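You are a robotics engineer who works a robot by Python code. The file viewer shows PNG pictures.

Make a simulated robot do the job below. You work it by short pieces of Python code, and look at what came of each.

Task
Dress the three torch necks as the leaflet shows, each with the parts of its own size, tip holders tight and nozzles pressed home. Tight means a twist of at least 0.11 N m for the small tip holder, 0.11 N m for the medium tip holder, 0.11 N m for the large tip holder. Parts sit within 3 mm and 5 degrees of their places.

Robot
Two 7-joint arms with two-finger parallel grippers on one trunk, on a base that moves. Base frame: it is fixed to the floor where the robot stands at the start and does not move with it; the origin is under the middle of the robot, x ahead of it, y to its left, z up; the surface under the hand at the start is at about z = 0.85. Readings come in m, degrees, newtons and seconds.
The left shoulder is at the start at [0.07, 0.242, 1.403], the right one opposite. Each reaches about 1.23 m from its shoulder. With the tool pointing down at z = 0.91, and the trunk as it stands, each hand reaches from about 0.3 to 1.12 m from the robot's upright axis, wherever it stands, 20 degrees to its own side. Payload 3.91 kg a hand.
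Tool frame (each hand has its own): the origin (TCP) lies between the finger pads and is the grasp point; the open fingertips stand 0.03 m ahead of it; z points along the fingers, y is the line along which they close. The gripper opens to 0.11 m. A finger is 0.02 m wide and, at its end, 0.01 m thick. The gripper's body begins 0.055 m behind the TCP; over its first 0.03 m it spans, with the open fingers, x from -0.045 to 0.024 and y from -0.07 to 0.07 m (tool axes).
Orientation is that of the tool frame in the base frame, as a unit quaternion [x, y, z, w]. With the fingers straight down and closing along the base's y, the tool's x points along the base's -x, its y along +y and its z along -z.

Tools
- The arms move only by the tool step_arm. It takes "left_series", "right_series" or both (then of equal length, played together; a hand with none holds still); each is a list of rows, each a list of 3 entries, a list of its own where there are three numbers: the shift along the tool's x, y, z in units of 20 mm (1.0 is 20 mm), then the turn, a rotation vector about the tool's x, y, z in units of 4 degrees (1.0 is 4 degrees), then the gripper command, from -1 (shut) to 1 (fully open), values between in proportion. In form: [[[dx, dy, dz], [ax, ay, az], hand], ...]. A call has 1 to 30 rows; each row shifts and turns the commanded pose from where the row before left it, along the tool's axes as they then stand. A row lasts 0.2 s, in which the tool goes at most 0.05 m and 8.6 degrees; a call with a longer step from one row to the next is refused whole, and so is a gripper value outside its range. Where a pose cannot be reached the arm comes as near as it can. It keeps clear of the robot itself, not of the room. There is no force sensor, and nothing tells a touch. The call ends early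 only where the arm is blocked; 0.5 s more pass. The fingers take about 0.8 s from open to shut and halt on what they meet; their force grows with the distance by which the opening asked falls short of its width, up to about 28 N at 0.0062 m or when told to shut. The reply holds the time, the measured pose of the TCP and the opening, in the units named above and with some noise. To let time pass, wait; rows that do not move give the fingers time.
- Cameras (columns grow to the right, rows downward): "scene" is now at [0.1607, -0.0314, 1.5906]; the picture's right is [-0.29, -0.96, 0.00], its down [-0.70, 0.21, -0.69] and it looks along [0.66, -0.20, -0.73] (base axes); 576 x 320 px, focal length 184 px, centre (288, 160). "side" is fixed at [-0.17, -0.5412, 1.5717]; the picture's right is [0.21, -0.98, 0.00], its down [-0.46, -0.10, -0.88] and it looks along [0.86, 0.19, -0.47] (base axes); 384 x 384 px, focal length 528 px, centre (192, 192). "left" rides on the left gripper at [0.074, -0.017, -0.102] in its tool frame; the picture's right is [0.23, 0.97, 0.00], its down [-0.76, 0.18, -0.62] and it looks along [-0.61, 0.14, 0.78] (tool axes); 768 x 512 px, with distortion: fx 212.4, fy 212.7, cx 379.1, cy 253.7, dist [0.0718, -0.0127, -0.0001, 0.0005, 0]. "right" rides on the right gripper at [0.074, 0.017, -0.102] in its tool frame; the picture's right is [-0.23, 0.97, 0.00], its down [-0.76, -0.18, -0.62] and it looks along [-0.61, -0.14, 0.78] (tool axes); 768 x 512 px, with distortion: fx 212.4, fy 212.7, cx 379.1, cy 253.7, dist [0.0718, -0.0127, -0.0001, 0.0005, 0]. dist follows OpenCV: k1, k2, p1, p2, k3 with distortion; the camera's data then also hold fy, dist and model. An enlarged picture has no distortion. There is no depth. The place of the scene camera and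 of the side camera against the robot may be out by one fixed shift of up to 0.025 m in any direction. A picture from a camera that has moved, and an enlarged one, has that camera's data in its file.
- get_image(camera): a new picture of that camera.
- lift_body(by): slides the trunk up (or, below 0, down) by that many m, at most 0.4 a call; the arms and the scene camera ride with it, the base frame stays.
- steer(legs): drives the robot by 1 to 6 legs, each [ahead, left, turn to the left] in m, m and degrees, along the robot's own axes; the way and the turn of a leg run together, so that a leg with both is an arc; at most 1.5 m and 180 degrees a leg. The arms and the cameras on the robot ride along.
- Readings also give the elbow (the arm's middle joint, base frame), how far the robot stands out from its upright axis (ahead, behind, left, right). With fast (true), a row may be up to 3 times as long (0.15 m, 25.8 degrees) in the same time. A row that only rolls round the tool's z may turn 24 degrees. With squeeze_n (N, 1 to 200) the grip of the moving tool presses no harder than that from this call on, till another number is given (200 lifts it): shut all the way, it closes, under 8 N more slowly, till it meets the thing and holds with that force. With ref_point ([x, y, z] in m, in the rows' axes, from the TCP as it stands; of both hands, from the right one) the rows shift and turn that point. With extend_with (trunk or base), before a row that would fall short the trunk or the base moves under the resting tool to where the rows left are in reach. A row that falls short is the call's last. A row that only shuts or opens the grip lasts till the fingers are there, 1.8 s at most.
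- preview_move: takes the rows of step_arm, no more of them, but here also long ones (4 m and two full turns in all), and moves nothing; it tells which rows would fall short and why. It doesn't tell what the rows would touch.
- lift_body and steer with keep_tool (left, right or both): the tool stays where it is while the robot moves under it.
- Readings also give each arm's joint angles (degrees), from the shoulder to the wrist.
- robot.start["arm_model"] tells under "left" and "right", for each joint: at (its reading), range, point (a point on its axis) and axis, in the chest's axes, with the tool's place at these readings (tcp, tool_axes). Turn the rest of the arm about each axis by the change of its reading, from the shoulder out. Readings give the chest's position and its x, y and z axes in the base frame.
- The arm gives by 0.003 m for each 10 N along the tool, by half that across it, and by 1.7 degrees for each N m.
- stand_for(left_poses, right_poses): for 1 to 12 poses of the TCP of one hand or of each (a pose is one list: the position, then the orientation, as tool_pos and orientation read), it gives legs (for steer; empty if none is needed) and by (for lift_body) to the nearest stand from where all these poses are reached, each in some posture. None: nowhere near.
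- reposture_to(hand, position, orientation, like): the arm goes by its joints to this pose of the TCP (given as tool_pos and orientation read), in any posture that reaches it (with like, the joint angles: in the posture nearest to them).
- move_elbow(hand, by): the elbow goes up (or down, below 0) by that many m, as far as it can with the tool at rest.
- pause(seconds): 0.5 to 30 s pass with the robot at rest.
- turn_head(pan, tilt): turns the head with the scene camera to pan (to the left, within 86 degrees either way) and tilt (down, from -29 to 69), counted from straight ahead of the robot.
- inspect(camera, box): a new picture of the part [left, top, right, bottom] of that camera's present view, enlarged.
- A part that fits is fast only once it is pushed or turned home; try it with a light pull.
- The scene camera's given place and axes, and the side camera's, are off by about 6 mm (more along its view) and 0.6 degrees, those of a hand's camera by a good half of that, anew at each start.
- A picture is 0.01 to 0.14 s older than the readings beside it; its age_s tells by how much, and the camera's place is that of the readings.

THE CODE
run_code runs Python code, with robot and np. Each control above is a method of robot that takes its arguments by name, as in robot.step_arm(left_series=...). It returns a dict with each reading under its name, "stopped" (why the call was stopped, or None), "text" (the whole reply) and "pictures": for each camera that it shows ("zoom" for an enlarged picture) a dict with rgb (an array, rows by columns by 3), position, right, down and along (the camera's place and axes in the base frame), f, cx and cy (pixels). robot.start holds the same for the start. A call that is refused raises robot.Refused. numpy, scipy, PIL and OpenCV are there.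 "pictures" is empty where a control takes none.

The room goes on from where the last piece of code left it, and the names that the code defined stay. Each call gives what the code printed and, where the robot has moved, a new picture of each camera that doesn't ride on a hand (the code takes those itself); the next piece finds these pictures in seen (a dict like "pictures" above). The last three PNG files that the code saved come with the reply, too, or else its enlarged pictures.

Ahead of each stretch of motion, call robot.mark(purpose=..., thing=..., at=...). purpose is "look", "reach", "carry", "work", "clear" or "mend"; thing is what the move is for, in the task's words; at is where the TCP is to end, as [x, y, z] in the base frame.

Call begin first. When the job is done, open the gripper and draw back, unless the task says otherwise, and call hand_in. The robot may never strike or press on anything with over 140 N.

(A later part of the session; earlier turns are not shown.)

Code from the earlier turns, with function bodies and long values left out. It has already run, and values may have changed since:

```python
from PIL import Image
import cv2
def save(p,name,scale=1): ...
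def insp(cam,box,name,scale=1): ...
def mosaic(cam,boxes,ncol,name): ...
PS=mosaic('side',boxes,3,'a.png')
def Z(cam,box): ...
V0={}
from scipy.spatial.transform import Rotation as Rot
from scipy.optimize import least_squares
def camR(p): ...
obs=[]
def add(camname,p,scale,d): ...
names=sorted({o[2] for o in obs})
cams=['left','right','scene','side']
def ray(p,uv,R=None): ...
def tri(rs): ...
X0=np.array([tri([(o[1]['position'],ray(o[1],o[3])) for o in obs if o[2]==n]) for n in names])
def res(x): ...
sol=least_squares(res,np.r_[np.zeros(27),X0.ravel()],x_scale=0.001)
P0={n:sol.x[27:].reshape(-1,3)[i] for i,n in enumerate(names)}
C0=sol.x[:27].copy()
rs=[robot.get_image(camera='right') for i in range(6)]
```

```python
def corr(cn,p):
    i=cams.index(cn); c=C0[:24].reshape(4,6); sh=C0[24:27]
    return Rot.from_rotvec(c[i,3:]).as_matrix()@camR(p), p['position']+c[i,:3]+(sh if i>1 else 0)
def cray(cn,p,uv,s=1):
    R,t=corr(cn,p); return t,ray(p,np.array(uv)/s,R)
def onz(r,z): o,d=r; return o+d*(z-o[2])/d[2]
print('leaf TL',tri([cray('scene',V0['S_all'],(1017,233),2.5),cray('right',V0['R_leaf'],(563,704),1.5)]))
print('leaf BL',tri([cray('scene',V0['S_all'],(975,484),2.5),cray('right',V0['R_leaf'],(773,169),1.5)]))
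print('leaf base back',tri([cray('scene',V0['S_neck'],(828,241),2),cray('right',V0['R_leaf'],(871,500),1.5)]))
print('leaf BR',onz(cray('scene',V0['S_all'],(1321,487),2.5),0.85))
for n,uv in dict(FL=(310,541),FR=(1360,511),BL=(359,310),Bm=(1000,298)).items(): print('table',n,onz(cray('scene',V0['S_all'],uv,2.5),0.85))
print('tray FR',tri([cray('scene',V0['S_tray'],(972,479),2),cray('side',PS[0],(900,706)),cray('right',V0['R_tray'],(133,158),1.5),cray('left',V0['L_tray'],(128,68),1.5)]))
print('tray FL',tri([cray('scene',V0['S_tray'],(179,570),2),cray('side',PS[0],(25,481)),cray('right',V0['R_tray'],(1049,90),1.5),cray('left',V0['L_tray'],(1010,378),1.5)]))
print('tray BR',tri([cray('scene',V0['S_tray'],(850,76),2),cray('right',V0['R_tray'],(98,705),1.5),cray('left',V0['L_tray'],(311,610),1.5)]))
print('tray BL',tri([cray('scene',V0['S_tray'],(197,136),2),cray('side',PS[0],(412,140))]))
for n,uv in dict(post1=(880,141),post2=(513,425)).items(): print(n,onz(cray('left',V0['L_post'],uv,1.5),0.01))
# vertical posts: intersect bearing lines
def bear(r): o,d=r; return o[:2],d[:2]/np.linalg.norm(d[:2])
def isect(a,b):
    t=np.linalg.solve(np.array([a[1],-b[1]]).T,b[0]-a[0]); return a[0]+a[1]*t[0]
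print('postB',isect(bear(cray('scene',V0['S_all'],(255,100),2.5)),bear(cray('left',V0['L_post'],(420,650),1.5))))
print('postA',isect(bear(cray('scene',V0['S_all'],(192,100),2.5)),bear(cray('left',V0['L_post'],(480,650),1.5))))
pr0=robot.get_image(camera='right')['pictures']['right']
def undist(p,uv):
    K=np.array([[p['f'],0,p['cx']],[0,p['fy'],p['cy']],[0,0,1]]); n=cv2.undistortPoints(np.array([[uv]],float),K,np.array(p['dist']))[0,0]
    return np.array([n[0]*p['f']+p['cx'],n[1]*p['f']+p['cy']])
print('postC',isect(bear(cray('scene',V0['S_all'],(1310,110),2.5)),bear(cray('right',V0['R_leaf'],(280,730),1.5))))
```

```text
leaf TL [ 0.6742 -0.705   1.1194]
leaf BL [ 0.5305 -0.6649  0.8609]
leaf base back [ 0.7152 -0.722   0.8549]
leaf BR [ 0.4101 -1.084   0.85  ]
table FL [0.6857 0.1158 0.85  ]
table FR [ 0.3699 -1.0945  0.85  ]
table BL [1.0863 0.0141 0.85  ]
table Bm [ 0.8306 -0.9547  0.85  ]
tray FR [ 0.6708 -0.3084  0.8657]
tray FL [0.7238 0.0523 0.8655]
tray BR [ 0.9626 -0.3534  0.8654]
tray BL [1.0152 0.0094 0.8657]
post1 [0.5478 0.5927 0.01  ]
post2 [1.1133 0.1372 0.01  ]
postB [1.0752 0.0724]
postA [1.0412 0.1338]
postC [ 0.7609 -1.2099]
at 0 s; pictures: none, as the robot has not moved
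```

```python
V0['S_rh']=Z('scene',[300,20,420,125]); save(V0['S_rh'],'a.png',2.5)
V0['S_lh']=Z('scene',[130,75,250,172]); save(V0['S_lh'],'b.png',2.5)
V0['D_rh']=Z('side',[165,55,285,175]); save(V0['D_rh'],'c.png',2.5)
def proj(R,t,p,X):
    q=(np.atleast_2d(X)-t)@R; return np.c_[p['cx']+p['f']*q[:,0]/q[:,2],p['cy']+p['f']*q[:,1]/q[:,2]]
def drawbox(im,R,t,p,s,T,Rt,lo,hi,col):
    import itertools
    c=np.array(list(itertools.product(*zip(lo,hi)))); uv=proj(R,t,p,c@Rt.T+T)*s
    for i in range(8):
        for b in (1,2,4):
            if not i&b: cv2.line(im,tuple(np.round(uv[i]).astype(int)),tuple(np.round(uv[i|b]).astype(int)),col,1,cv2.LINE_AA)
st=robot.start
for nm,key,cn,h in [('a.png','S_rh','scene','right'),('b.png','S_lh','scene','left'),('c.png','D_rh','side','right')]:
    im=np.array(Image.open(nm)); p=V0[key]; R,t=corr(cn,p); T=np.array(st[h+'_tool_pos']); Rt=Rot.from_quat(st[h+'_orientation']).as_matrix()
    drawbox(im,R,t,p,2.5,T,Rt,(-.045,-.07,-.085),(.024,.07,-.055),(255,255,0))
    for sg in (1,-1): drawbox(im,R,t,p,2.5,T,Rt,(-.01,sg*.055,0),(.01,sg*.065,.03),(0,255,0))
    Image.fromarray(im).save(nm)
```

```text
at 0 s; pictures: a.png, b.png, c.png
```

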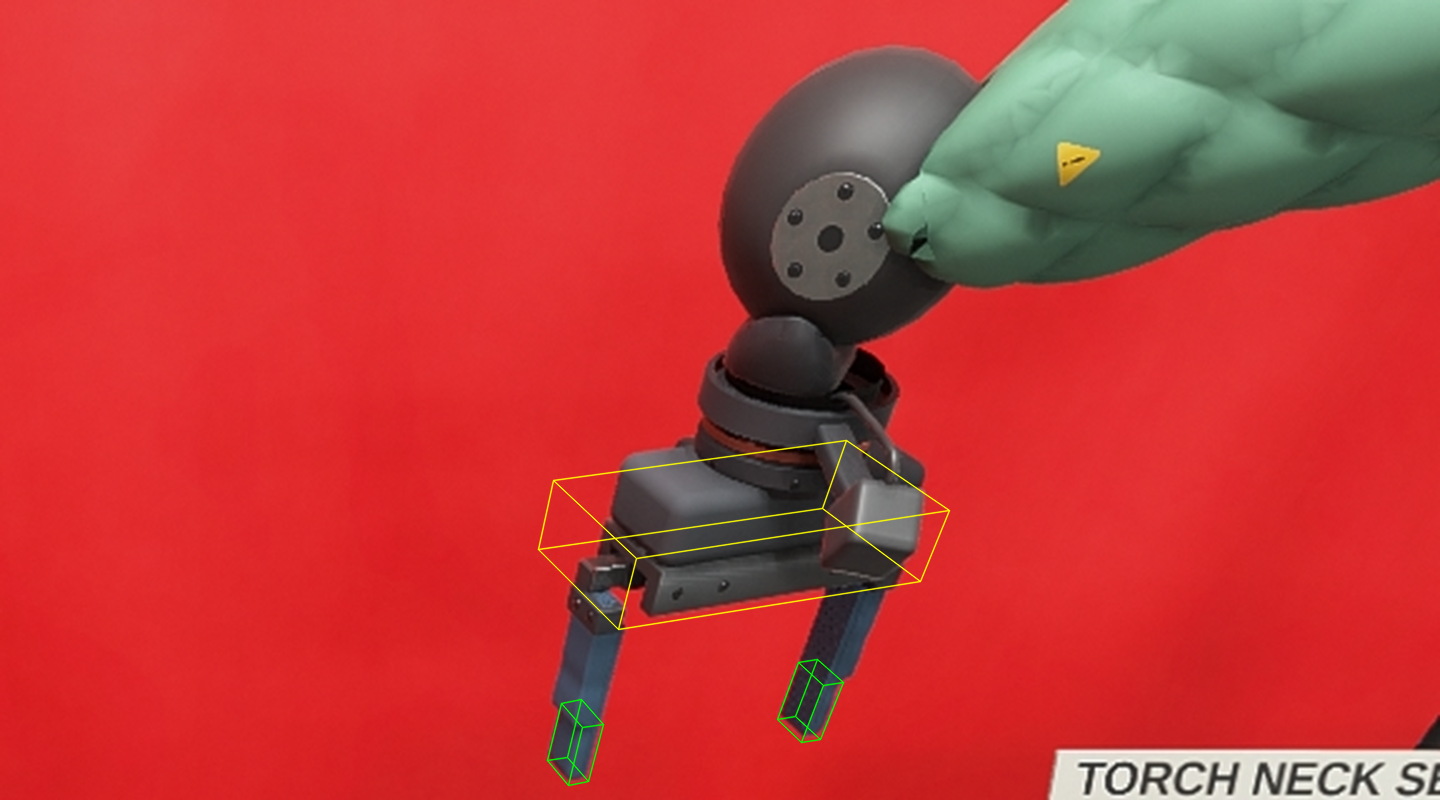

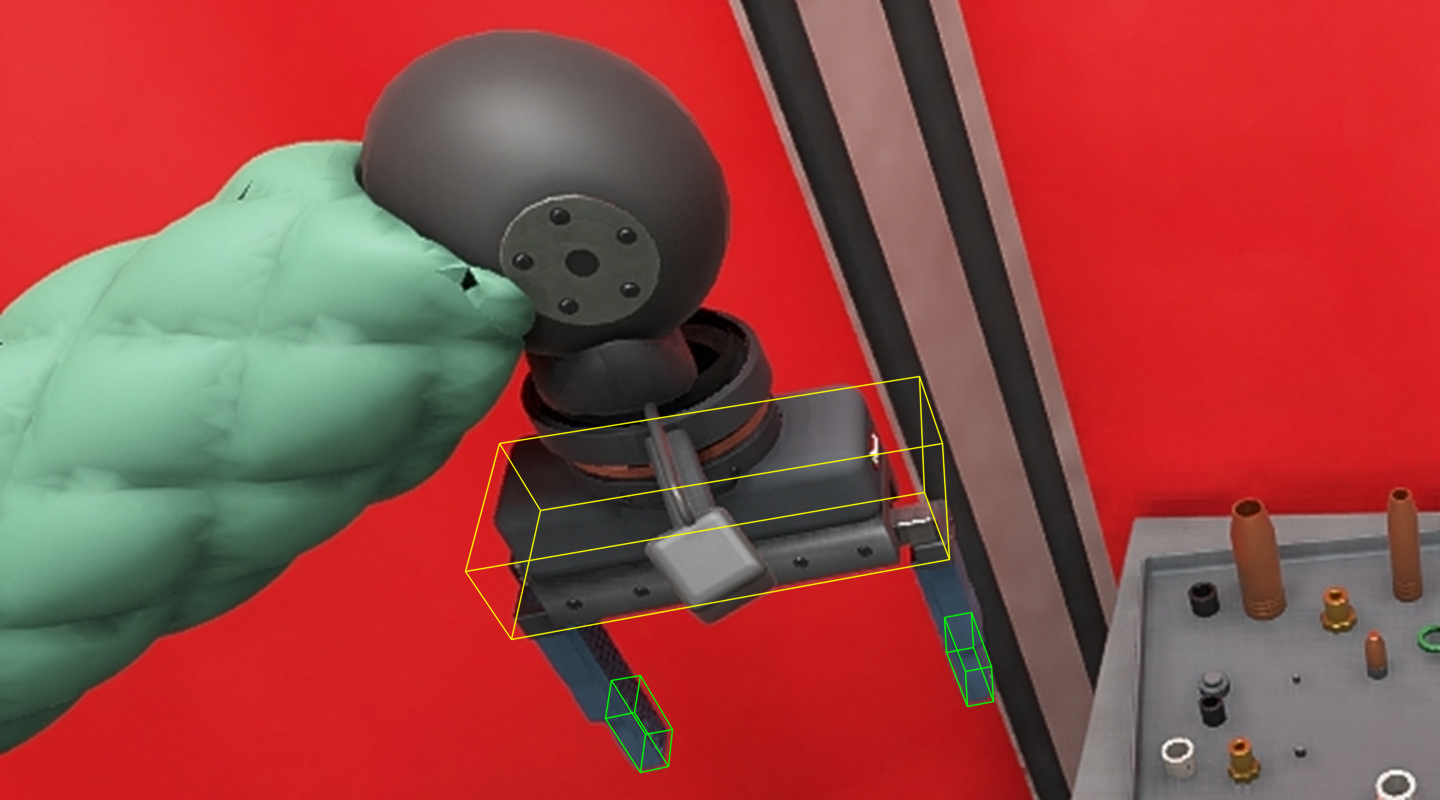

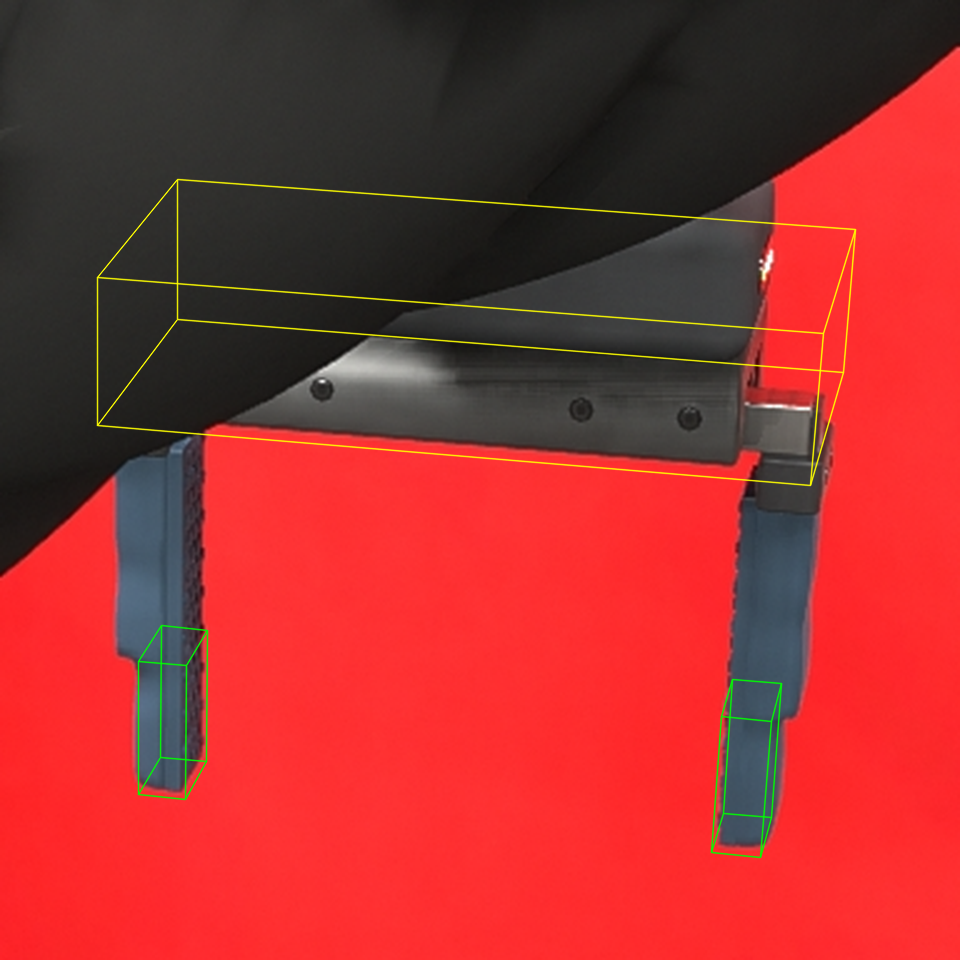

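```python
import time
src='''
import numpy as np, cv2
from PIL import Image
from scipy.ndimage import map_coordinates, gaussian_filter
from scipy.optimize import least_squares
from scipy.spatial.transform import Rotation as Rot
# a body: list of sections (z0,z1,ro0,ro1,ri) in mm, z up from its origin
class View:
    def __init__(s,p,R,t):
        s.p=p; s.R=R; s.t=np.array(t,float); s.f=p['f']; s.c=np.array([p['cx'],p['cy']])-0.5; s.rgb=np.array(p['rgb']); s._g=None
    def proj(s,X):
        q=(np.atleast_2d(X)-s.t)@s.R; return s.c+s.f*q[:,:2]/q[:,2:3]
    def ray(s,uv):
        d=s.R@np.r_[(np.array(uv,float)-s.c)/s.f,1]; return s.t,d/np.linalg.norm(d)
    def g(s):
        if s._g is None: s._g=gaussian_filter(np.sqrt(s.rgb.astype(float)/255)*255,(0.8,0.8,0))
        return s._g
def inside(secs,q,eps=0.0):
    r=np.hypot(q[...,0],q[...,1]); z=q[...,2]; m=np.zeros(r.shape,bool)
    for z0,z1,a,b,ri in secs:
        ro=a+(b-a)*(z-z0)/(z1-z0)
        m|=(z>z0+eps*0.1)&(z<z1-eps*0.1)&(r<ro-eps)&((r>ri+eps)|(ri==0))
    return m
def contour(secs,camq,n=48,skip=()):
    """sample descriptors (section, kind, u): kind 0/1 outer circle bottom/top, 2/3 inner bottom/top, 4/5 side lines"""
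    D=[]
    for i,(z0,z1,a,b,ri) in enumerate(secs):
        th=np.linspace(0,2*np.pi,n,endpoint=False)
        for k in (0,1,2,3):
            if (i,k) in skip: continue
            if k>1 and ri==0: continue
            if k==0 and i>0 and abs(secs[i-1][1]-z0)<1e-6 and abs(secs[i-1][3]-a)<1e-6: kk=10
            elif k==1 and i+1<len(secs) and abs(secs[i+1][0]-z1)<1e-6 and abs(secs[i+1][2]-b)<1e-6: continue
            elif k==2 and i>0: continue
            elif k==3 and i<len(secs)-1: continue
            else: kk=k
            if kk==10: continue
            D+=[(i,k,t) for t in th]
        m=max(1,int((z1-z0)/1.2))
        for k in (4,5):
            if (i,k) not in skip: D+=[(i,k,(j+.5)/m) for j in range(m)]
    return np.array(D)
def points(secs,D,camq):
    S=np.array(secs,float)[D[:,0].astype(int)]; k=D[:,1]; u=D[:,2]
    z0,z1,a,b,ri=S.T
    z=np.where((k==0)|(k==2),z0,np.where(k<4,z1,z0+(z1-z0)*u))
    r=np.where(k==0,a,np.where(k==1,b,np.where(k<4,ri,a+(b-a)*u)))
    d=np.hypot(camq[0],camq[1]); ph=np.arctan2(camq[1],camq[0]); sl=(b-a)/(z1-z0)
    c=(r+sl*(camq[2]-z))/d; ok=(k<4)|(np.abs(c)<0.98); al=np.arccos(np.clip(c,-1,1))
    th=np.where(k<4,u,np.where(k==4,ph+al,ph-al))
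    P=np.c_[r*np.cos(th),r*np.sin(th),z]
    T=np.where((k<4)[:,None],np.c_[-np.sin(th),np.cos(th),0*th],np.c_[sl*np.cos(th),sl*np.sin(th),1+0*th])
    return P,T,ok
def visible(v,X,bodies,boxes=()):
    d=v.t-X; d/=np.linalg.norm(d,axis=1)[:,None]
    s=np.r_[np.arange(0.4,12,0.4),np.arange(12,110,1.0)]*1e-3
    Q=X[:,None]+d[:,None]*s[None,:,None]; m=np.ones(len(X),bool)
    for secs,o,R in bodies:
        m&=~inside(secs,(Q-o)@R*1e3,0.05).any(1)
    for T,R,lo,hi in boxes:
        q=(Q-T)@R; m&=~((q>lo)&(q<hi)).all(2).any(1)
    return m
def model_uv(v,body,D):
    secs,o,R=body; camq=(v.t-o)@R*1e3
    P,T,ok=points(secs,D,camq); X=o+P@R.T*1e-3
    uv=v.proj(X); t=v.proj(X+T@R.T*1e-4)-uv; t/=np.linalg.norm(t,axis=1)[:,None]+1e-12
    return X,uv,np.c_[-t[:,1],t[:,0]],ok
def search(v,uv,nr,w):
    s=np.arange(-w-1,w+1.01,0.5); g=v.g(); t=np.c_[nr[:,1],-nr[:,0]]
    I=0
    for o in (-1.2,0,1.2):
        Q=uv[:,None]+nr[:,None]*s[None,:,None]+t[:,None]*o
        I=I+np.stack([map_coordinates(g[...,c],[Q[...,1],Q[...,0]],order=1,mode='nearest') for c in range(3)],-1)/3
    G=np.linalg.norm(I[:,2:]-I[:,:-2],axis=2); ss=s[1:-1]
    pk=np.zeros_like(G,bool); pk[:,1:-1]=(G[:,1:-1]>=G[:,2:])&(G[:,1:-1]>=G[:,:-2])
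    sc=np.where(pk,G*np.exp(-0.5*(ss/(0.8*w))**2),0); j=np.clip(sc.argmax(1),1,len(ss)-2); i=np.arange(len(uv))
    a,b,c=G[i,j-1],G[i,j],G[i,j+1]; off=ss[j]+0.5*np.clip(0.5*(a-c)/(a-2*b+c-1e-9),-1,1)
    return off,np.where(sc.max(1)>0,b,0)
def match(v,body,others,boxes,w,skip=(),n=48,gmin=4):
    secs,o,R=body; D=contour(secs,None,n,skip); X,uv,nr,ok=model_uv(v,body,D)
    H,W=v.rgb.shape[:2]
    ok&=(uv[:,0]>3)&(uv[:,0]<W-4)&(uv[:,1]>3)&(uv[:,1]<H-4)
    D,X,uv,nr=D[ok],X[ok],uv[ok],nr[ok]
    if len(D)==0: return D,uv,nr,np.zeros(0)
    m=visible(v,X,[body]+list(others),boxes); D,uv,nr=D[m],uv[m],nr[m]
    if len(D)==0: return D,uv,nr,np.zeros(0)
    off,g=search(v,uv,nr,w); m=g>gmin
    return D[m],(uv+nr*off[:,None])[m],nr[m],np.minimum(g[m]/15,1)
def draw(v,bodies,boxes=(),scale=2,cols=None,im=None,crop=None):
    if im is None: im=cv2.resize(v.rgb,None,fx=scale,fy=scale,interpolation=cv2.INTER_CUBIC)
    for i,b in enumerate(bodies):
        D=contour(b[0],None,40); X,uv,nr,ok=model_uv(v,b,D); m=ok&visible(v,X,bodies,boxes)
        for q in (uv[m]+.5)*scale-.5:
            if np.abs(q).max()<1e4: cv2.circle(im,tuple(np.round(q*16).astype(int)),14,(0,255,255) if cols is None else cols[i],-1,cv2.LINE_AA,4)
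    return im
'''
open('vis.py','w').write(src); exec(src)
I3=np.eye(3)
def cyl(z0,z1,r,ri=0): return (z0,z1,r,r,ri)
def neck(rf,r3,r2,rs,hf=5,h3=22,h2=21,hs=10,ch=0.8):
    # origin: top of stud
    z2=-hs; z3=z2-h2; zf=z3-h3
    return [cyl(zf-hf,zf,rf),cyl(zf,z3-ch,r3),(z3-ch,z3,r3,r3-ch,0),cyl(z3,z2-ch,r2),(z2-ch,z2,r2,r2-ch,0),cyl(z2,-ch,rs),(-ch,0,rs,rs-ch,0)]
NK={'S':[12,8.2,5.1,2.5],'M':[15,10.3,6.3,3],'L':[18.5,12.8,7.7,4]}
def mkview(cn,p): return View(p,*corr(cn,p))
ims=[]
for i,s in enumerate('SML'):
    v=mkview('side',V0['D_n'][i]); ims.append(draw(v,[(neck(*NK[s]),P0['n'+s],I3)],scale=2)[:, 130:650])
Image.fromarray(np.hstack(ims)).save('a.png')
v=mkview('right',V0['R_neck']); Image.fromarray(draw(v,[(neck(*NK[s]),P0['n'+s],I3) for s in 'SML'],scale=2)[400:800]).save('b.png')
```

```text
at 0 s; pictures: a.png, b.png
```

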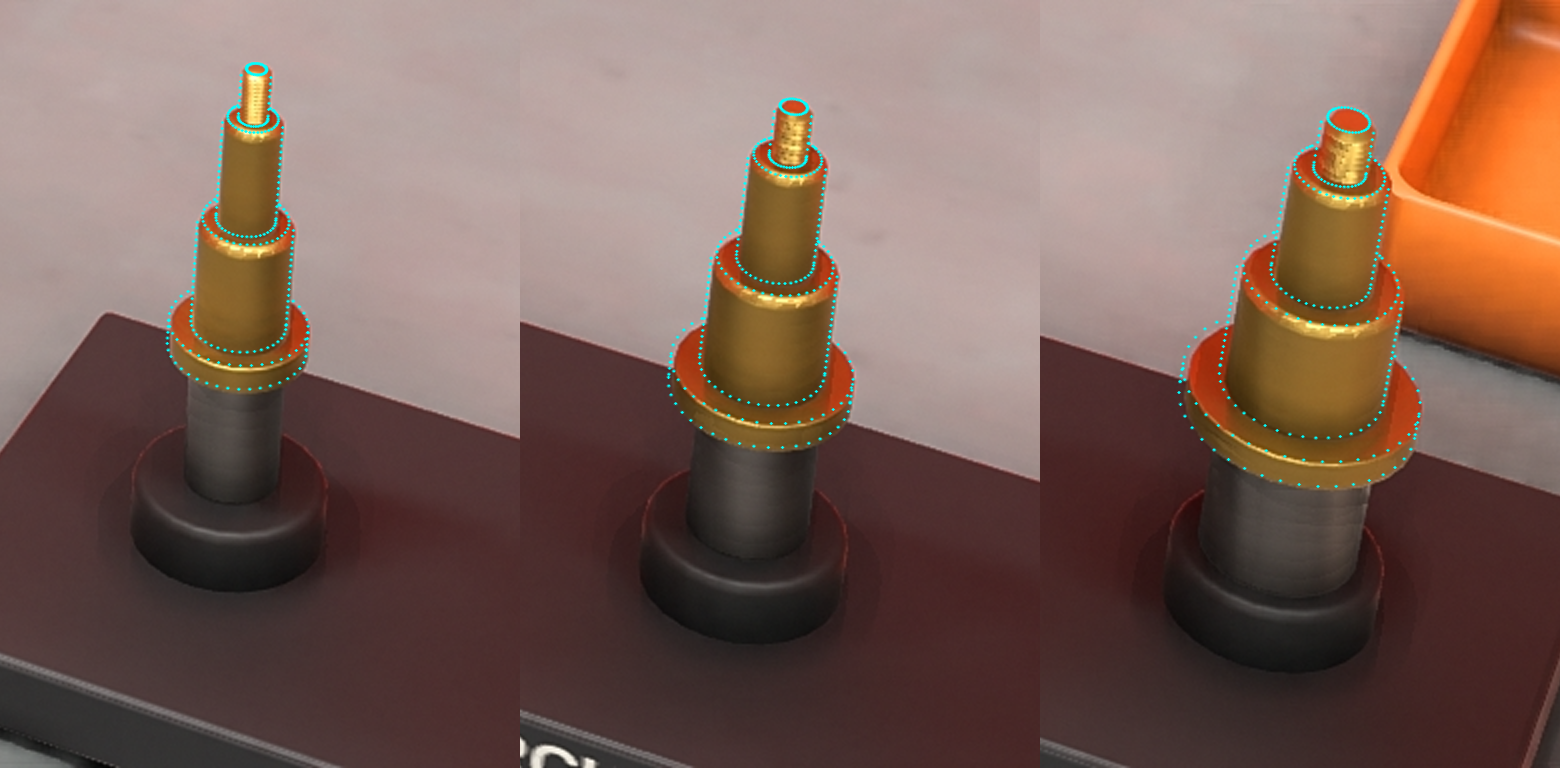

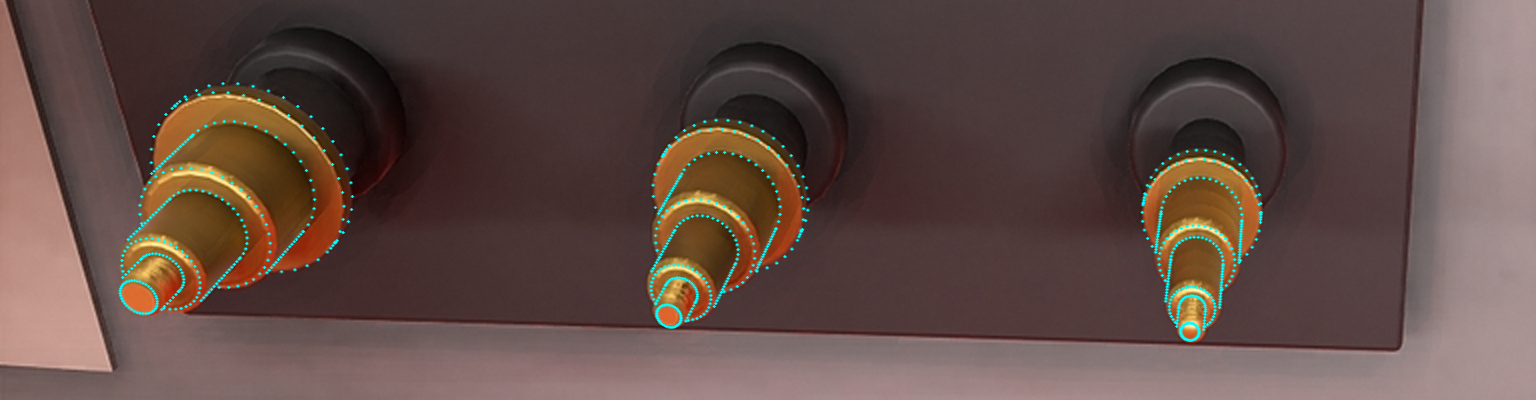

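```python
src2='''
def fit(fn,x0,sig,ws=(6,4,2.5,2),extra=None,gmin=4,n=48):
    """fn(x)-> list of (view, body, others, boxes, skip)"""
    x0=np.array(x0,float); sig=np.array(sig,float); x=x0.copy()
    for w in ws:
        M=[match(v,b,o,bx,w,sk,n,gmin) for v,b,o,bx,sk in fn(x)]
        def rs(y,full=True):
            xx=x0+y*sig; r=[]
            for (v,b,o,bx,sk),(D,q,nr,wt) in zip(fn(xx),M):
                if len(D)==0: continue
                _,uv,n2,_=model_uv(v,b,D); e=((uv-q)*nr).sum(1)
                if full:
                    s=max(0.5,w/4); e=np.sign(e)*s*np.sqrt(np.log1p((e/s)**2))*wt
                r.append(e)
            if full:
                r.append(y)
                if extra is not None: r.append(extra(xx))
            return np.concatenate(r) if r else np.zeros(1)
        so=least_squares(rs,(x-x0)/sig,method='lm',diff_step=None,max_nfev=400); x=x0+so.x*sig
    e=rs(so.x,False)
    return x,dict(n=len(e),med=round(float(np.median(np.abs(e))),2),inl=round(float((np.abs(e)<1).mean()),2))
def shifted(v,duv):
    import copy; w=copy.copy(v); v.g(); w._g=v._g; w.c=v.c+duv; return w
'''
open('vis.py','a').write(src2); exec(src2)
def zoom_at(cn,X,R,t,base,half):
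    # base: unzoomed picture data
    q=(np.array(X)-t)@R; xn=q[:2]/q[2]
    if 'dist' in base:
        r2=xn@xn; xn=xn*(1+base['dist'][0]*r2+base['dist'][1]*r2*r2)
    c=np.array([base['cx'],base['cy']])+base['f']*xn; H,W=base['rgb'].shape[:2]
    hw=half; hh=half*H/W
    c[0]=np.clip(c[0],hw,W-hw); c[1]=np.clip(c[1],hh,H-hh)
    return Z(cn,[c[0]-hw,c[1]-hh,c[0]+hw,c[1]+hh])
BASE={c:robot.get_image(camera=c)['pictures'][c] for c in cams}
HALF=dict(side=32,scene=48,left=64,right=64)
def view0(cn,X):
    R,t=corr(cn,BASE[cn]); return mkview(cn,zoom_at(cn,X,R,t,BASE[cn],HALF[cn]))
NV={s:[view0(c,P0['n'+s]-[0,0,.03]) for c in ('side','right','scene')] for s in 'SML'}
NKD={}
for s in 'SML':
    def fn(x):
        b=(neck(*x[:9]),P0['n'+s],Rot.from_rotvec([x[15],x[16],0]).as_matrix())
        return [(shifted(v,x[9+2*i:11+2*i]),b,[],[],()) for i,v in enumerate(NV[s])]
    x,info=fit(fn,NK[s]+[5,22,21,10,0.8]+[0]*8,[1]*8+[.3]+[3]*6+[.02]*2,ws=(4,3,2,2))
    print(s,x,info); NKD[s]=x
```

```text
S [11.9729  8.1992  5.0283  3.024   4.7183 21.6921 21.55    9.6976  0.5371  0.678   2.1455  0.6722  0.6354  0.616   0.7493 -0.0017  0.0106] {'n': 1017, 'med': 0.34, 'inl': 0.83}
M [14.8447 10.1237  6.2299  2.964   4.8424 22.4643 22.0617  9.5172  1.0405  0.9542  0.0726 -0.5961 -0.2734  1.3463 -0.2591 -0.0022  0.0003] {'n': 1047, 'med': 0.3, 'inl': 0.86}
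L [18.1918 12.4972  7.7062  4.0004  4.9332 22.5205 22.1602  9.3985  1.1109  1.7959  0.3037 -0.2545  1.0498  0.9148 -0.799  -0.0026 -0.0012] {'n': 1039, 'med': 0.32, 'inl': 0.89}
at 0 s; pictures: 050_zoom.png, 051_zoom.png, 052_zoom.png
```

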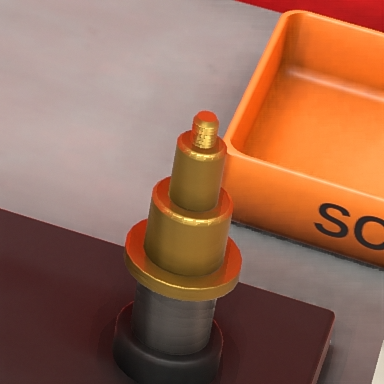

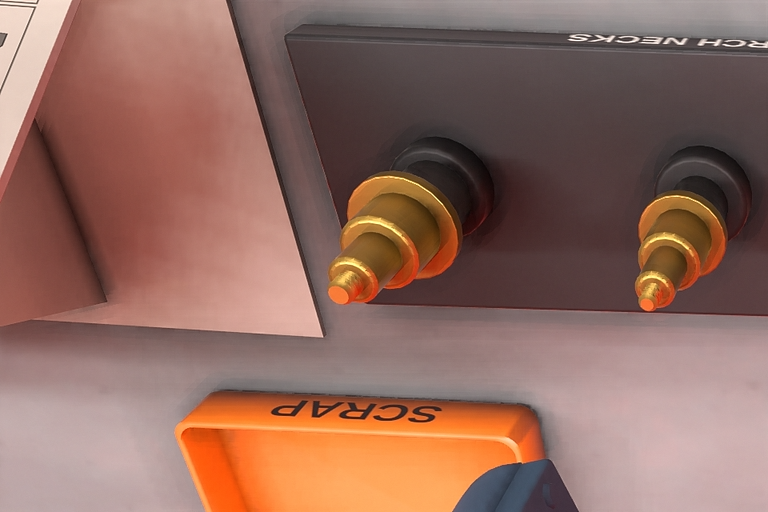

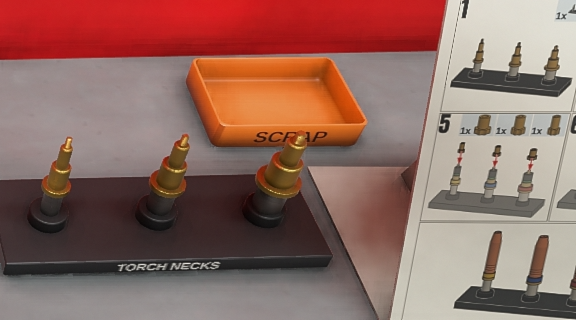

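```python
ZF=0.8535
def ring(ro,ri,h): return [cyl(-h,0,ro,ri)]
def holder(rs,rb,ri,h,hb): return [cyl(-h,-h+hb,rb,ri),cyl(-h+hb,0,rs,ri)]
def tip(r,rt,h,ht): return [cyl(-h,-ht,r),(-ht,0,r,rt,0)]
def nozzle(r,rt,ri,h,ht): return [cyl(-h,-ht,r,ri),(-ht,0,r,rt,ri)]
G={'col':(ring,{'S':[12,8.7,10.5],'M':[14.7,10.7,10.5],'L':[18,13,10.5]}),
   'gr':(ring,{'S':[8,5.5,4],'M':[9.5,6.8,4],'L':[12,8.2,4]}),
   'bl':(ring,{'S':[8.2,5.5,16],'M':[10,6.8,16],'L':[12.2,8.2,16]}),
   'wh':(ring,{'S':[8.2,6,16],'M':[10.2,7.5,16],'L':[12.4,9,16]}),
   'ho':(holder,{'S':[5.5,7.8,2.7,25,8],'M':[7,9.8,3.3,25,8],'L':[8.5,12,4.3,25,8]}),
   'ti':(tip,{'S':[4.6,2,26,10],'M':[5.8,2.6,26,10],'L':[7,3.2,26,10]}),
   'no':(nozzle,{'S':[10.3,7.3,6,88,22],'M':[12.2,8.6,7.3,88,22],'L':[15,10.3,9,88,22]})}
seenby={n:{o[0] for o in obs if o[2]==n} for n in names}
PV={}; DIM={}; tiles=[]
for k,(f,d) in G.items():
    for s in 'SML':
        n=k+s; h=P0[n][2]-ZF
        PV[n]=[view0(c,P0[n]-[0,0,h/2]) for c in ('side','right','left','scene') if c in seenby[n]]
        m=len(d[s]); sk=((0,0),(0,1),(0,4),(0,5)) if k=='ho' else ((0,0),) if k=='ti' else ()
        def fn(x): return [(shifted(v,x[m+2*i:m+2+2*i]),(f(*x[:m]),P0[n],I3),[],[],sk) for i,v in enumerate(PV[n])]
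        x,info=fit(fn,d[s]+[0]*(2*len(PV[n])),[0.7]*m+[2]*(2*len(PV[n])),ws=(3,2,2))
        DIM[n]=x[:m]; print(n,x[:m],info,'floor',round(P0[n][2]-(x[2] if f in(ring,tip) else x[3])*1e-3,4))
        v,b,*_=fn(x)[0]; im=draw(v,[b],scale=2); c=(v.proj(P0[n]-[0,0,h/2])[0]*2).astype(int)
        if k!='no': tiles.append(np.pad(im,((110,110),(110,110),(0,0)))[c[1]:c[1]+220,c[0]:c[0]+220])
Image.fromarray(np.vstack([np.hstack(tiles[i::3]) for i in range(3)])).save('a.png')
```

```text
colS [11.909   8.746   8.9821] {'n': 604, 'med': 0.13, 'inl': 0.96} floor 0.8549
colM [14.7755 10.6826  9.1269] {'n': 451, 'med': 0.17, 'inl': 0.93} floor 0.8552
colL [18.1296 13.0239  9.0352] {'n': 601, 'med': 0.16, 'inl': 0.96} floor 0.8552
grS [7.9328 5.4092 4.0629] {'n': 538, 'med': 0.22, 'inl': 0.86} floor 0.8534
grM [9.7501 6.6841 4.0636] {'n': 508, 'med': 0.28, 'inl': 0.84} floor 0.8541
grL [11.9994  7.974   4.2004] {'n': 288, 'med': 0.17, 'inl': 0.94} floor 0.8531
blS [ 7.8502  5.3556 16.207 ] {'n': 587, 'med': 0.18, 'inl': 0.94} floor 0.8525
blM [ 9.7284  6.5255 16.2391] {'n': 589, 'med': 0.19, 'inl': 0.96} floor 0.8531
blL [11.9927  8.0349 16.1114] {'n': 603, 'med': 0.19, 'inl': 0.91} floor 0.8542
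whS [ 7.9118  5.8443 16.015 ] {'n': 583, 'med': 0.17, 'inl': 0.95} floor 0.8537
whM [ 9.8067  7.1486 15.9667] {'n': 593, 'med': 0.16, 'inl': 0.94} floor 0.853
whL [12.0313  8.7336 15.9221] {'n': 622, 'med': 0.13, 'inl': 0.97} floor 0.8537
hoS [ 5.4565  7.8     2.7783 25.5726  7.4274] {'n': 591, 'med': 0.18, 'inl': 0.93} floor 0.854
hoM [ 6.781   9.8     3.273  25.0842  7.9158] {'n': 440, 'med': 0.17, 'inl': 0.97} floor 0.8536
hoL [ 8.3314 12.      4.0969 25.2839  7.7161] {'n': 290, 'med': 0.24, 'inl': 0.97} floor 0.8527
tiS [ 4.4772  2.3907 26.      9.4296] {'n': 352, 'med': 0.14, 'inl': 0.99} floor 0.8626
tiM [ 5.6131  2.9451 26.      9.4565] {'n': 264, 'med': 0.13, 'inl': 0.98} floor 0.8612
tiL [ 6.8758  3.5116 26.      9.6832] {'n': 180, 'med': 0.18, 'inl': 0.97} floor 0.862
noS [10.352   7.2076  5.4516 88.6902 21.5279] {'n': 531, 'med': 0.29, 'inl': 0.86} floor 0.8525
noM [12.3185  8.4882  6.98   88.7111 20.6005] {'n': 1067, 'med': 0.31, 'inl': 0.85} floor 0.8535
noL [14.6917 10.1077  8.4325 88.786  21.5606] {'n': 532, 'med': 0.22, 'inl': 0.86} floor 0.8517
at 0 s; pictures: a.png
```

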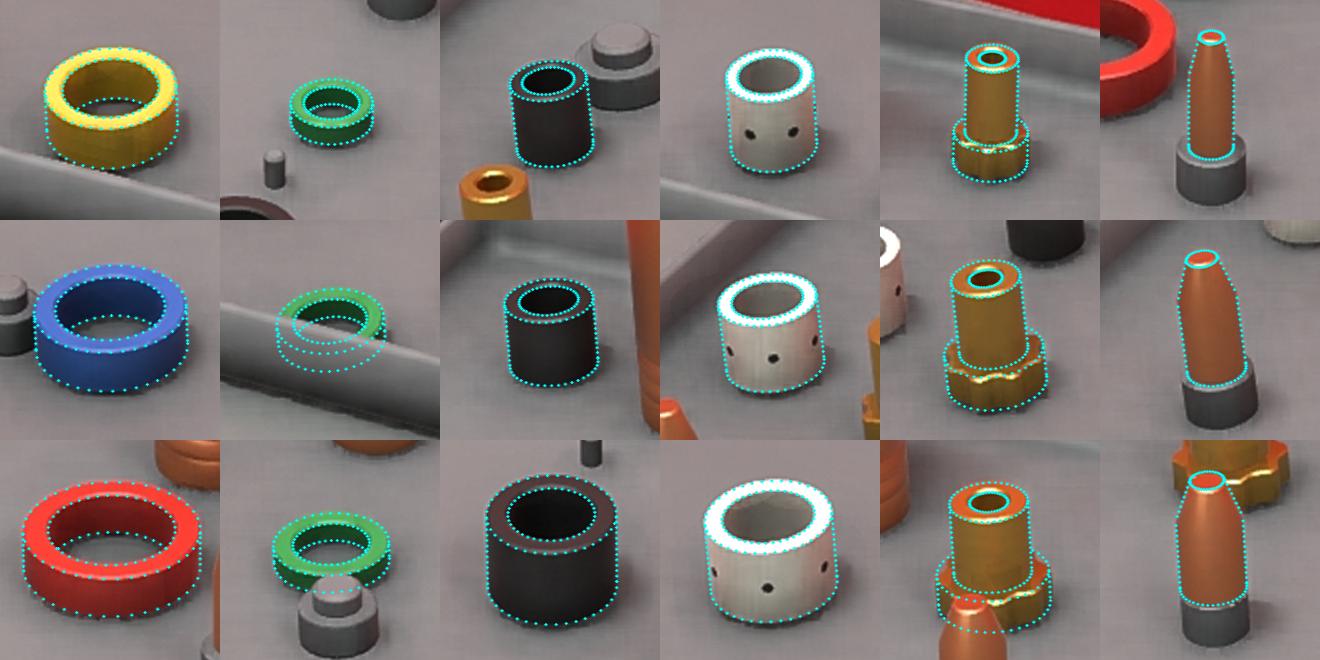

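```python
T0=np.array(st['right_tool_pos']); R0=Rot.from_quat(st['right_orientation']).as_matrix()
pb=BASE['right']; print(R0.T@(pb['position']-T0)); print(R0.T@camR(pb))
print([repr(x) for x in pb['position']], [repr(x) for x in pb['along']], [repr(x) for x in st['right_tool_pos']], st['right_orientation'])
FV=[];ims=[]
for sg in (1,-1):
    p=zoom_at('right',T0+R0@np.array([0,sg*.057,.01]),camR(pb),pb['position'],pb,64); FV.append(p)
    im=cv2.resize(p['rgb'],None,fx=2,fy=2,interpolation=cv2.INTER_CUBIC)
    Image.fromarray(im).save('ab'[sg<0]+'.png')
    print(proj(camR(p),p['position'],p,T0+np.array([[.01,sg*.055,.03],[-.01,sg*.055,.03],[.01,sg*.065,.03]])@R0.T)*2)
```

```text
[ 0.0733  0.0175 -0.1021]
[[-0.2255 -0.7621 -0.6069]
 [ 0.9742 -0.1771 -0.1397]
 [-0.001  -0.6227  0.7824]]
['np.float64(0.5476)', 'np.float64(-0.3857)', 'np.float64(1.3442)'] ['np.float64(0.6066)', 'np.float64(-0.1409)', 'np.float64(-0.7824)'] ['0.6209', '-0.4033', '1.2421'] [0.001, 1.0, 0.0, 0.0]
[[624.8694 171.4042]
 [624.8959 497.94  ]
 [820.3717 129.7457]]
[[809.378  168.1137]
 [950.0702 432.2522]
 [655.4269 200.9183]]
at 0 s; pictures: a.png, b.png
```

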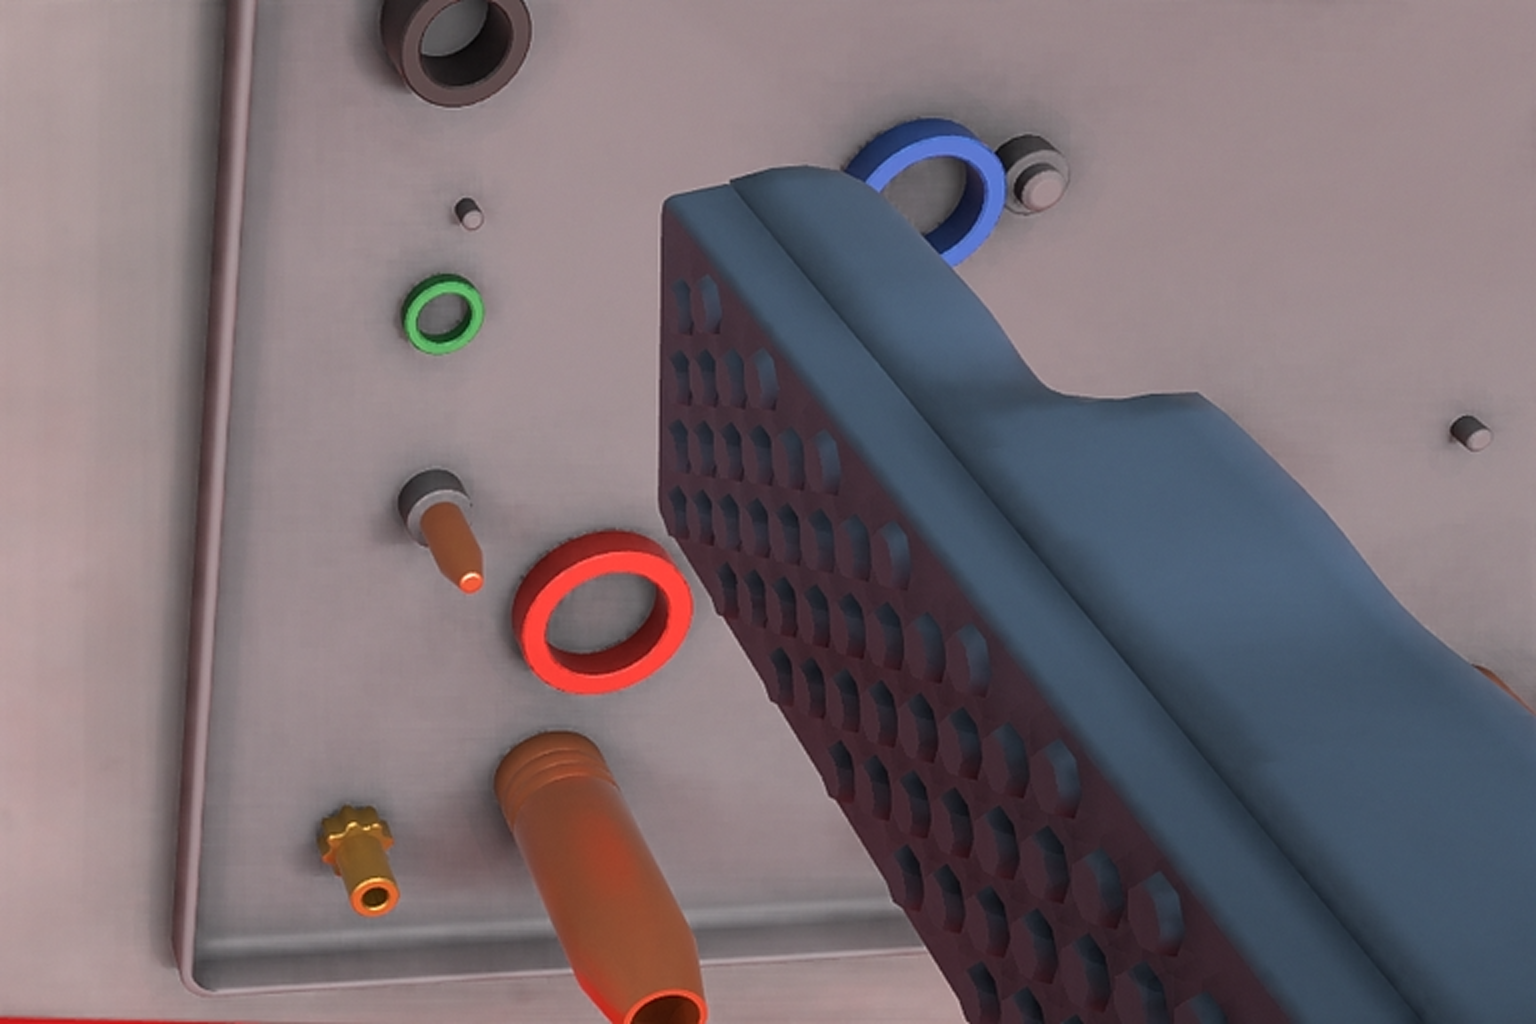

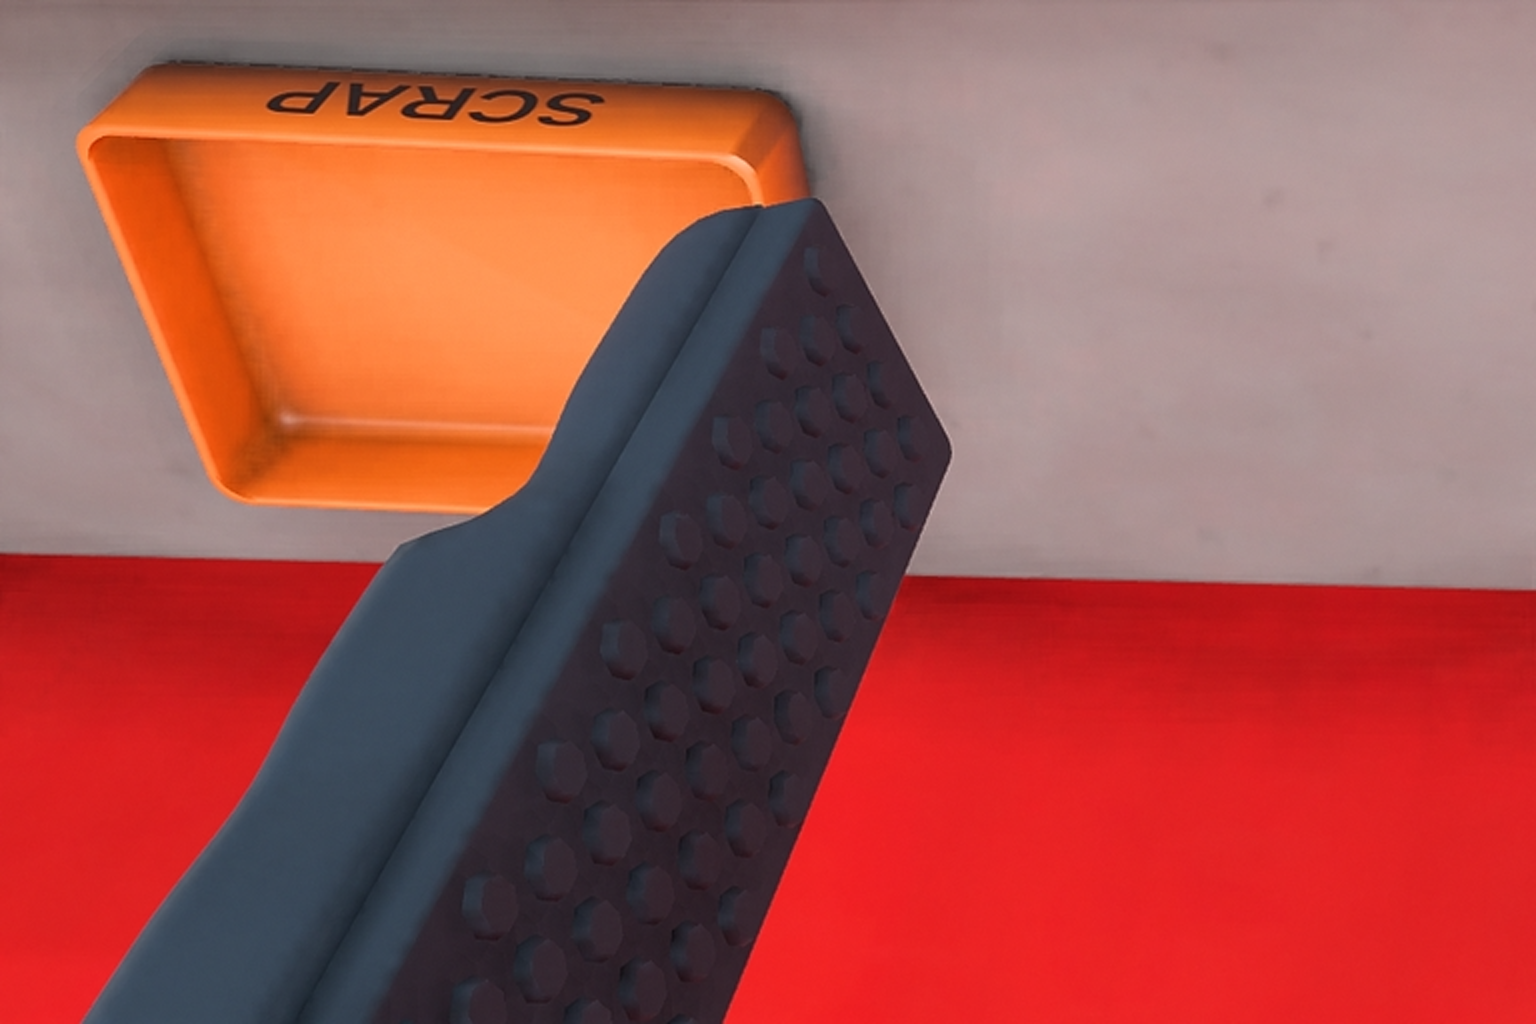

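```python
src3='''
def Rz(psi):
    a=np.radians(psi); return np.array([[np.cos(a),np.sin(a),0],[np.sin(a),-np.cos(a),0],[0,0,-1]]).T
def yaw(R): return np.degrees(np.arctan2(R[1,0],R[0,0]))
def handboxes(w,back=-0.045):
    B=[]
    for s in (1,-1):
        a,b=sorted([s*w/2,s*(w/2+.011)]); B.append(((-.0105,a,.002),(.0105,b,.03)))
        a,b=sorted([s*w/2,s*(w/2+.016)]); B.append(((-.012,a,-.056),(.012,b,.002)))
    B.append(((back,-.058,-.125),(.024,.058,-.055)))
    B.append(((.058,-.003,-.13),(.1,.04,-.086)))
    B.append(((-.04,-.04,-.24),(.04,.04,-.125)))
    return [(np.array(a),np.array(b)) for a,b in B]
def cylpts(c,r,z0,z1):
    th=np.linspace(0,2*np.pi,20,endpoint=False); zs=np.linspace(z0,z1,max(2,int((z1-z0)/.004)+1))
    return np.array([[c[0]+r*np.cos(t),c[1]+r*np.sin(t),z] for t in th for z in zs])
def line(a,b,d=.003):
    a=np.array(a);b=np.array(b); return np.linspace(a,b,int(np.linalg.norm(b-a)/d)+2)
def bodypts(secs,o):
    return np.vstack([cylpts(o,max(a,b)*1e-3,o[2]+z0*1e-3,o[2]+z1*1e-3) for z0,z1,a,b,ri in secs])
def clearance(p,R,w,OB,skip=(),held=None,back=-0.045):
    best=(1,None,None); B=handboxes(w,back)
    if held is not None: r,zb=held; B.append((np.array([-r,-r,0]),np.array([r,r,zb])))
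    for k,X in OB.items():
        if k in skip: continue
        if k not in ('leaf','curtain','wall') and np.linalg.norm(X[0,:2]-p[:2])>0.2: continue
        q=(X-p)@R
        for j,(lo,hi) in enumerate(B):
            d=np.linalg.norm(np.maximum(0,np.maximum(lo-q,q-hi)),axis=1).min()
            if d<best[0]: best=(round(d,4),k,j)
    return best
'''
open('geo.py','w').write(src3); exec(src3)
KINDS=['col','gr','bl','ho','wh','ti','no']
def shape(n): return G[n[:-1]][0](*DIM[n])
OB={}
for k in KINDS:
    for s in 'SML': OB[k+s]=bodypts(shape(k+s),P0[k+s])
for s,r in zip('SML',(6,7.6,10)): OB['peg'+s]=cylpts(P0['peg'+s],r*1e-3,ZF,.864)
for s,r in zip('SML',(2,2.6,3.5)): OB['pin'+s]=cylpts(P0['pin'+s],r*1e-3,ZF,.859)
for s,r in zip('SML',(7,7.2,7.2)): OB['sock'+s]=cylpts(P0['ti'+s],r*1e-3,ZF,.8625)
TC=np.array([[.6708,-.3084,.8657],[.7238,.0523,.8657],[1.0152,.0094,.8657],[.9626,-.3534,.8657]]); cen=TC.mean(0)
TCi=TC+np.sign(np.round((cen-TC)@Rot.from_euler('z',-8.4,degrees=True).as_matrix(),5))*[.002,.002,0]@Rot.from_euler('z',-8.4,degrees=True).as_matrix().T
OB['wall']=np.vstack([line(TCi[i],TCi[(i+1)%4]) for i in range(4)])
LBL=np.array([.5305,-.6649,.8609]);LTL=np.array([.6742,-.705,1.1194]);lw=np.array([-.268,-.963,0])
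OB['leaf']=np.vstack([line(LBL+lw*t,LTL+lw*t,.004) for t in (0,.01,.03,.06,.1,.15,.2,.3,.4)])
OB['curtain']=np.vstack([line([1.086+.015,.014-.004,z],[.83+.015,-.955-.004,z],.008) for z in np.arange(.86,1.3,.03)])
NKD['S'][3]=2.4
for s in 'SML': OB['n'+s]=bodypts(neck(*NKD[s][:9]),P0['n'+s])
GRIP=dict(col=7.5,gr=3.3,bl=11,ho=24,wh=11,ti=21,no=50)   # fingertip depth below the part's top, mm
def gw(n):
    d=DIM[n]; return 2*(d[1] if n[:2]=='ho' else d[0])*1e-3
O2=dict(OB); psis=list(range(-30,215,15)); print('     ',' '.join('%4d'%p for p in psis))
for k in KINDS:
    for s in 'SML':
        n=k+s; O2.pop(n); p=P0[n]+[0,0,.03-GRIP[k]*1e-3]
        print('%5s'%n,' '.join('%4.0f'%(1e3*clearance(p,Rz(a),gw(n)+.009,O2,skip=('sock'+s,) if k=='ti' else ())[0]) for a in psis))
```

```text
-30  -15    0   15   30   45   60   75   90  105  120  135  150  165  180  195  210
 colS    5    8    6    4    0    0    0    0    0    0    0    1    5    8    6    4    0
 colM    0    0    0    0    0    1    6   11   16   11    6    0    0    0    0    0    0
 colL    3    8    9    5    0    0    0    0    0    0    0    0    0    0    0    0    0
  grS   10   14   10    5    2    0    0    0    0    0    3    6   10   14   10    5    2
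  grM    0    0    0    0    0    0    0    3    2    0    0    0    0    0    0    0    0
  grL    0    5    6    8    8    6    0    0    0    0    0    0    0    0    0    0    0
  blS    5   10    9    5    1    0    0    0    0    0    0    2    5   10    9    5    1
  blM    0    0    0    0    0    3    3    3    3    3    3    0    0    0    0    0    0
  blL    7    8    8    7    8   12   12   10   12   11   10    8    7    8    8    7    8
  hoS    0    0    0    0    0    0    0    6    9    8    7    1    0    0    0    0    0
  hoM    6    5    4    7    7    8   14   19   17   12    6    4    6    5    4    7    7
  hoL    0    0    0    0    0    0    0    0    0    0    0    0    0    0    0    0    0
  whS   10   15   14    9    5    3    3    4    3    2    3    6   10   15   14    9    5
  whM    0    0    0    0    0    1    5   11   10    5    1    0    0    0    0    0    0
  whL   36   41   36   35   31   28   27   28   27   27   28   31   36   41   36   35   31
  tiS   23   25   25   24   24   26   26   15   14   16   14   11   10   17   24   24   24
  tiM   21   22   22   21   20   18   18   19   19   18   18   20   21   22   22   21   20
  tiL   23   24   24   22   15   14   16   15   11   11   17   23   23   22   19   11   11
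  noS   11    8    2    3    9   24   30   31   31   30   31   33   36   40   40   36   33
  noM    2    0    0    0    2   14   31   32   31   26   26   30   37   42   40   31   26
  noL   21   18   12   12   19   28   27   27   27   27   28   30   33   38   38   33   30
at 0 s; pictures: none, as the robot has not moved
```

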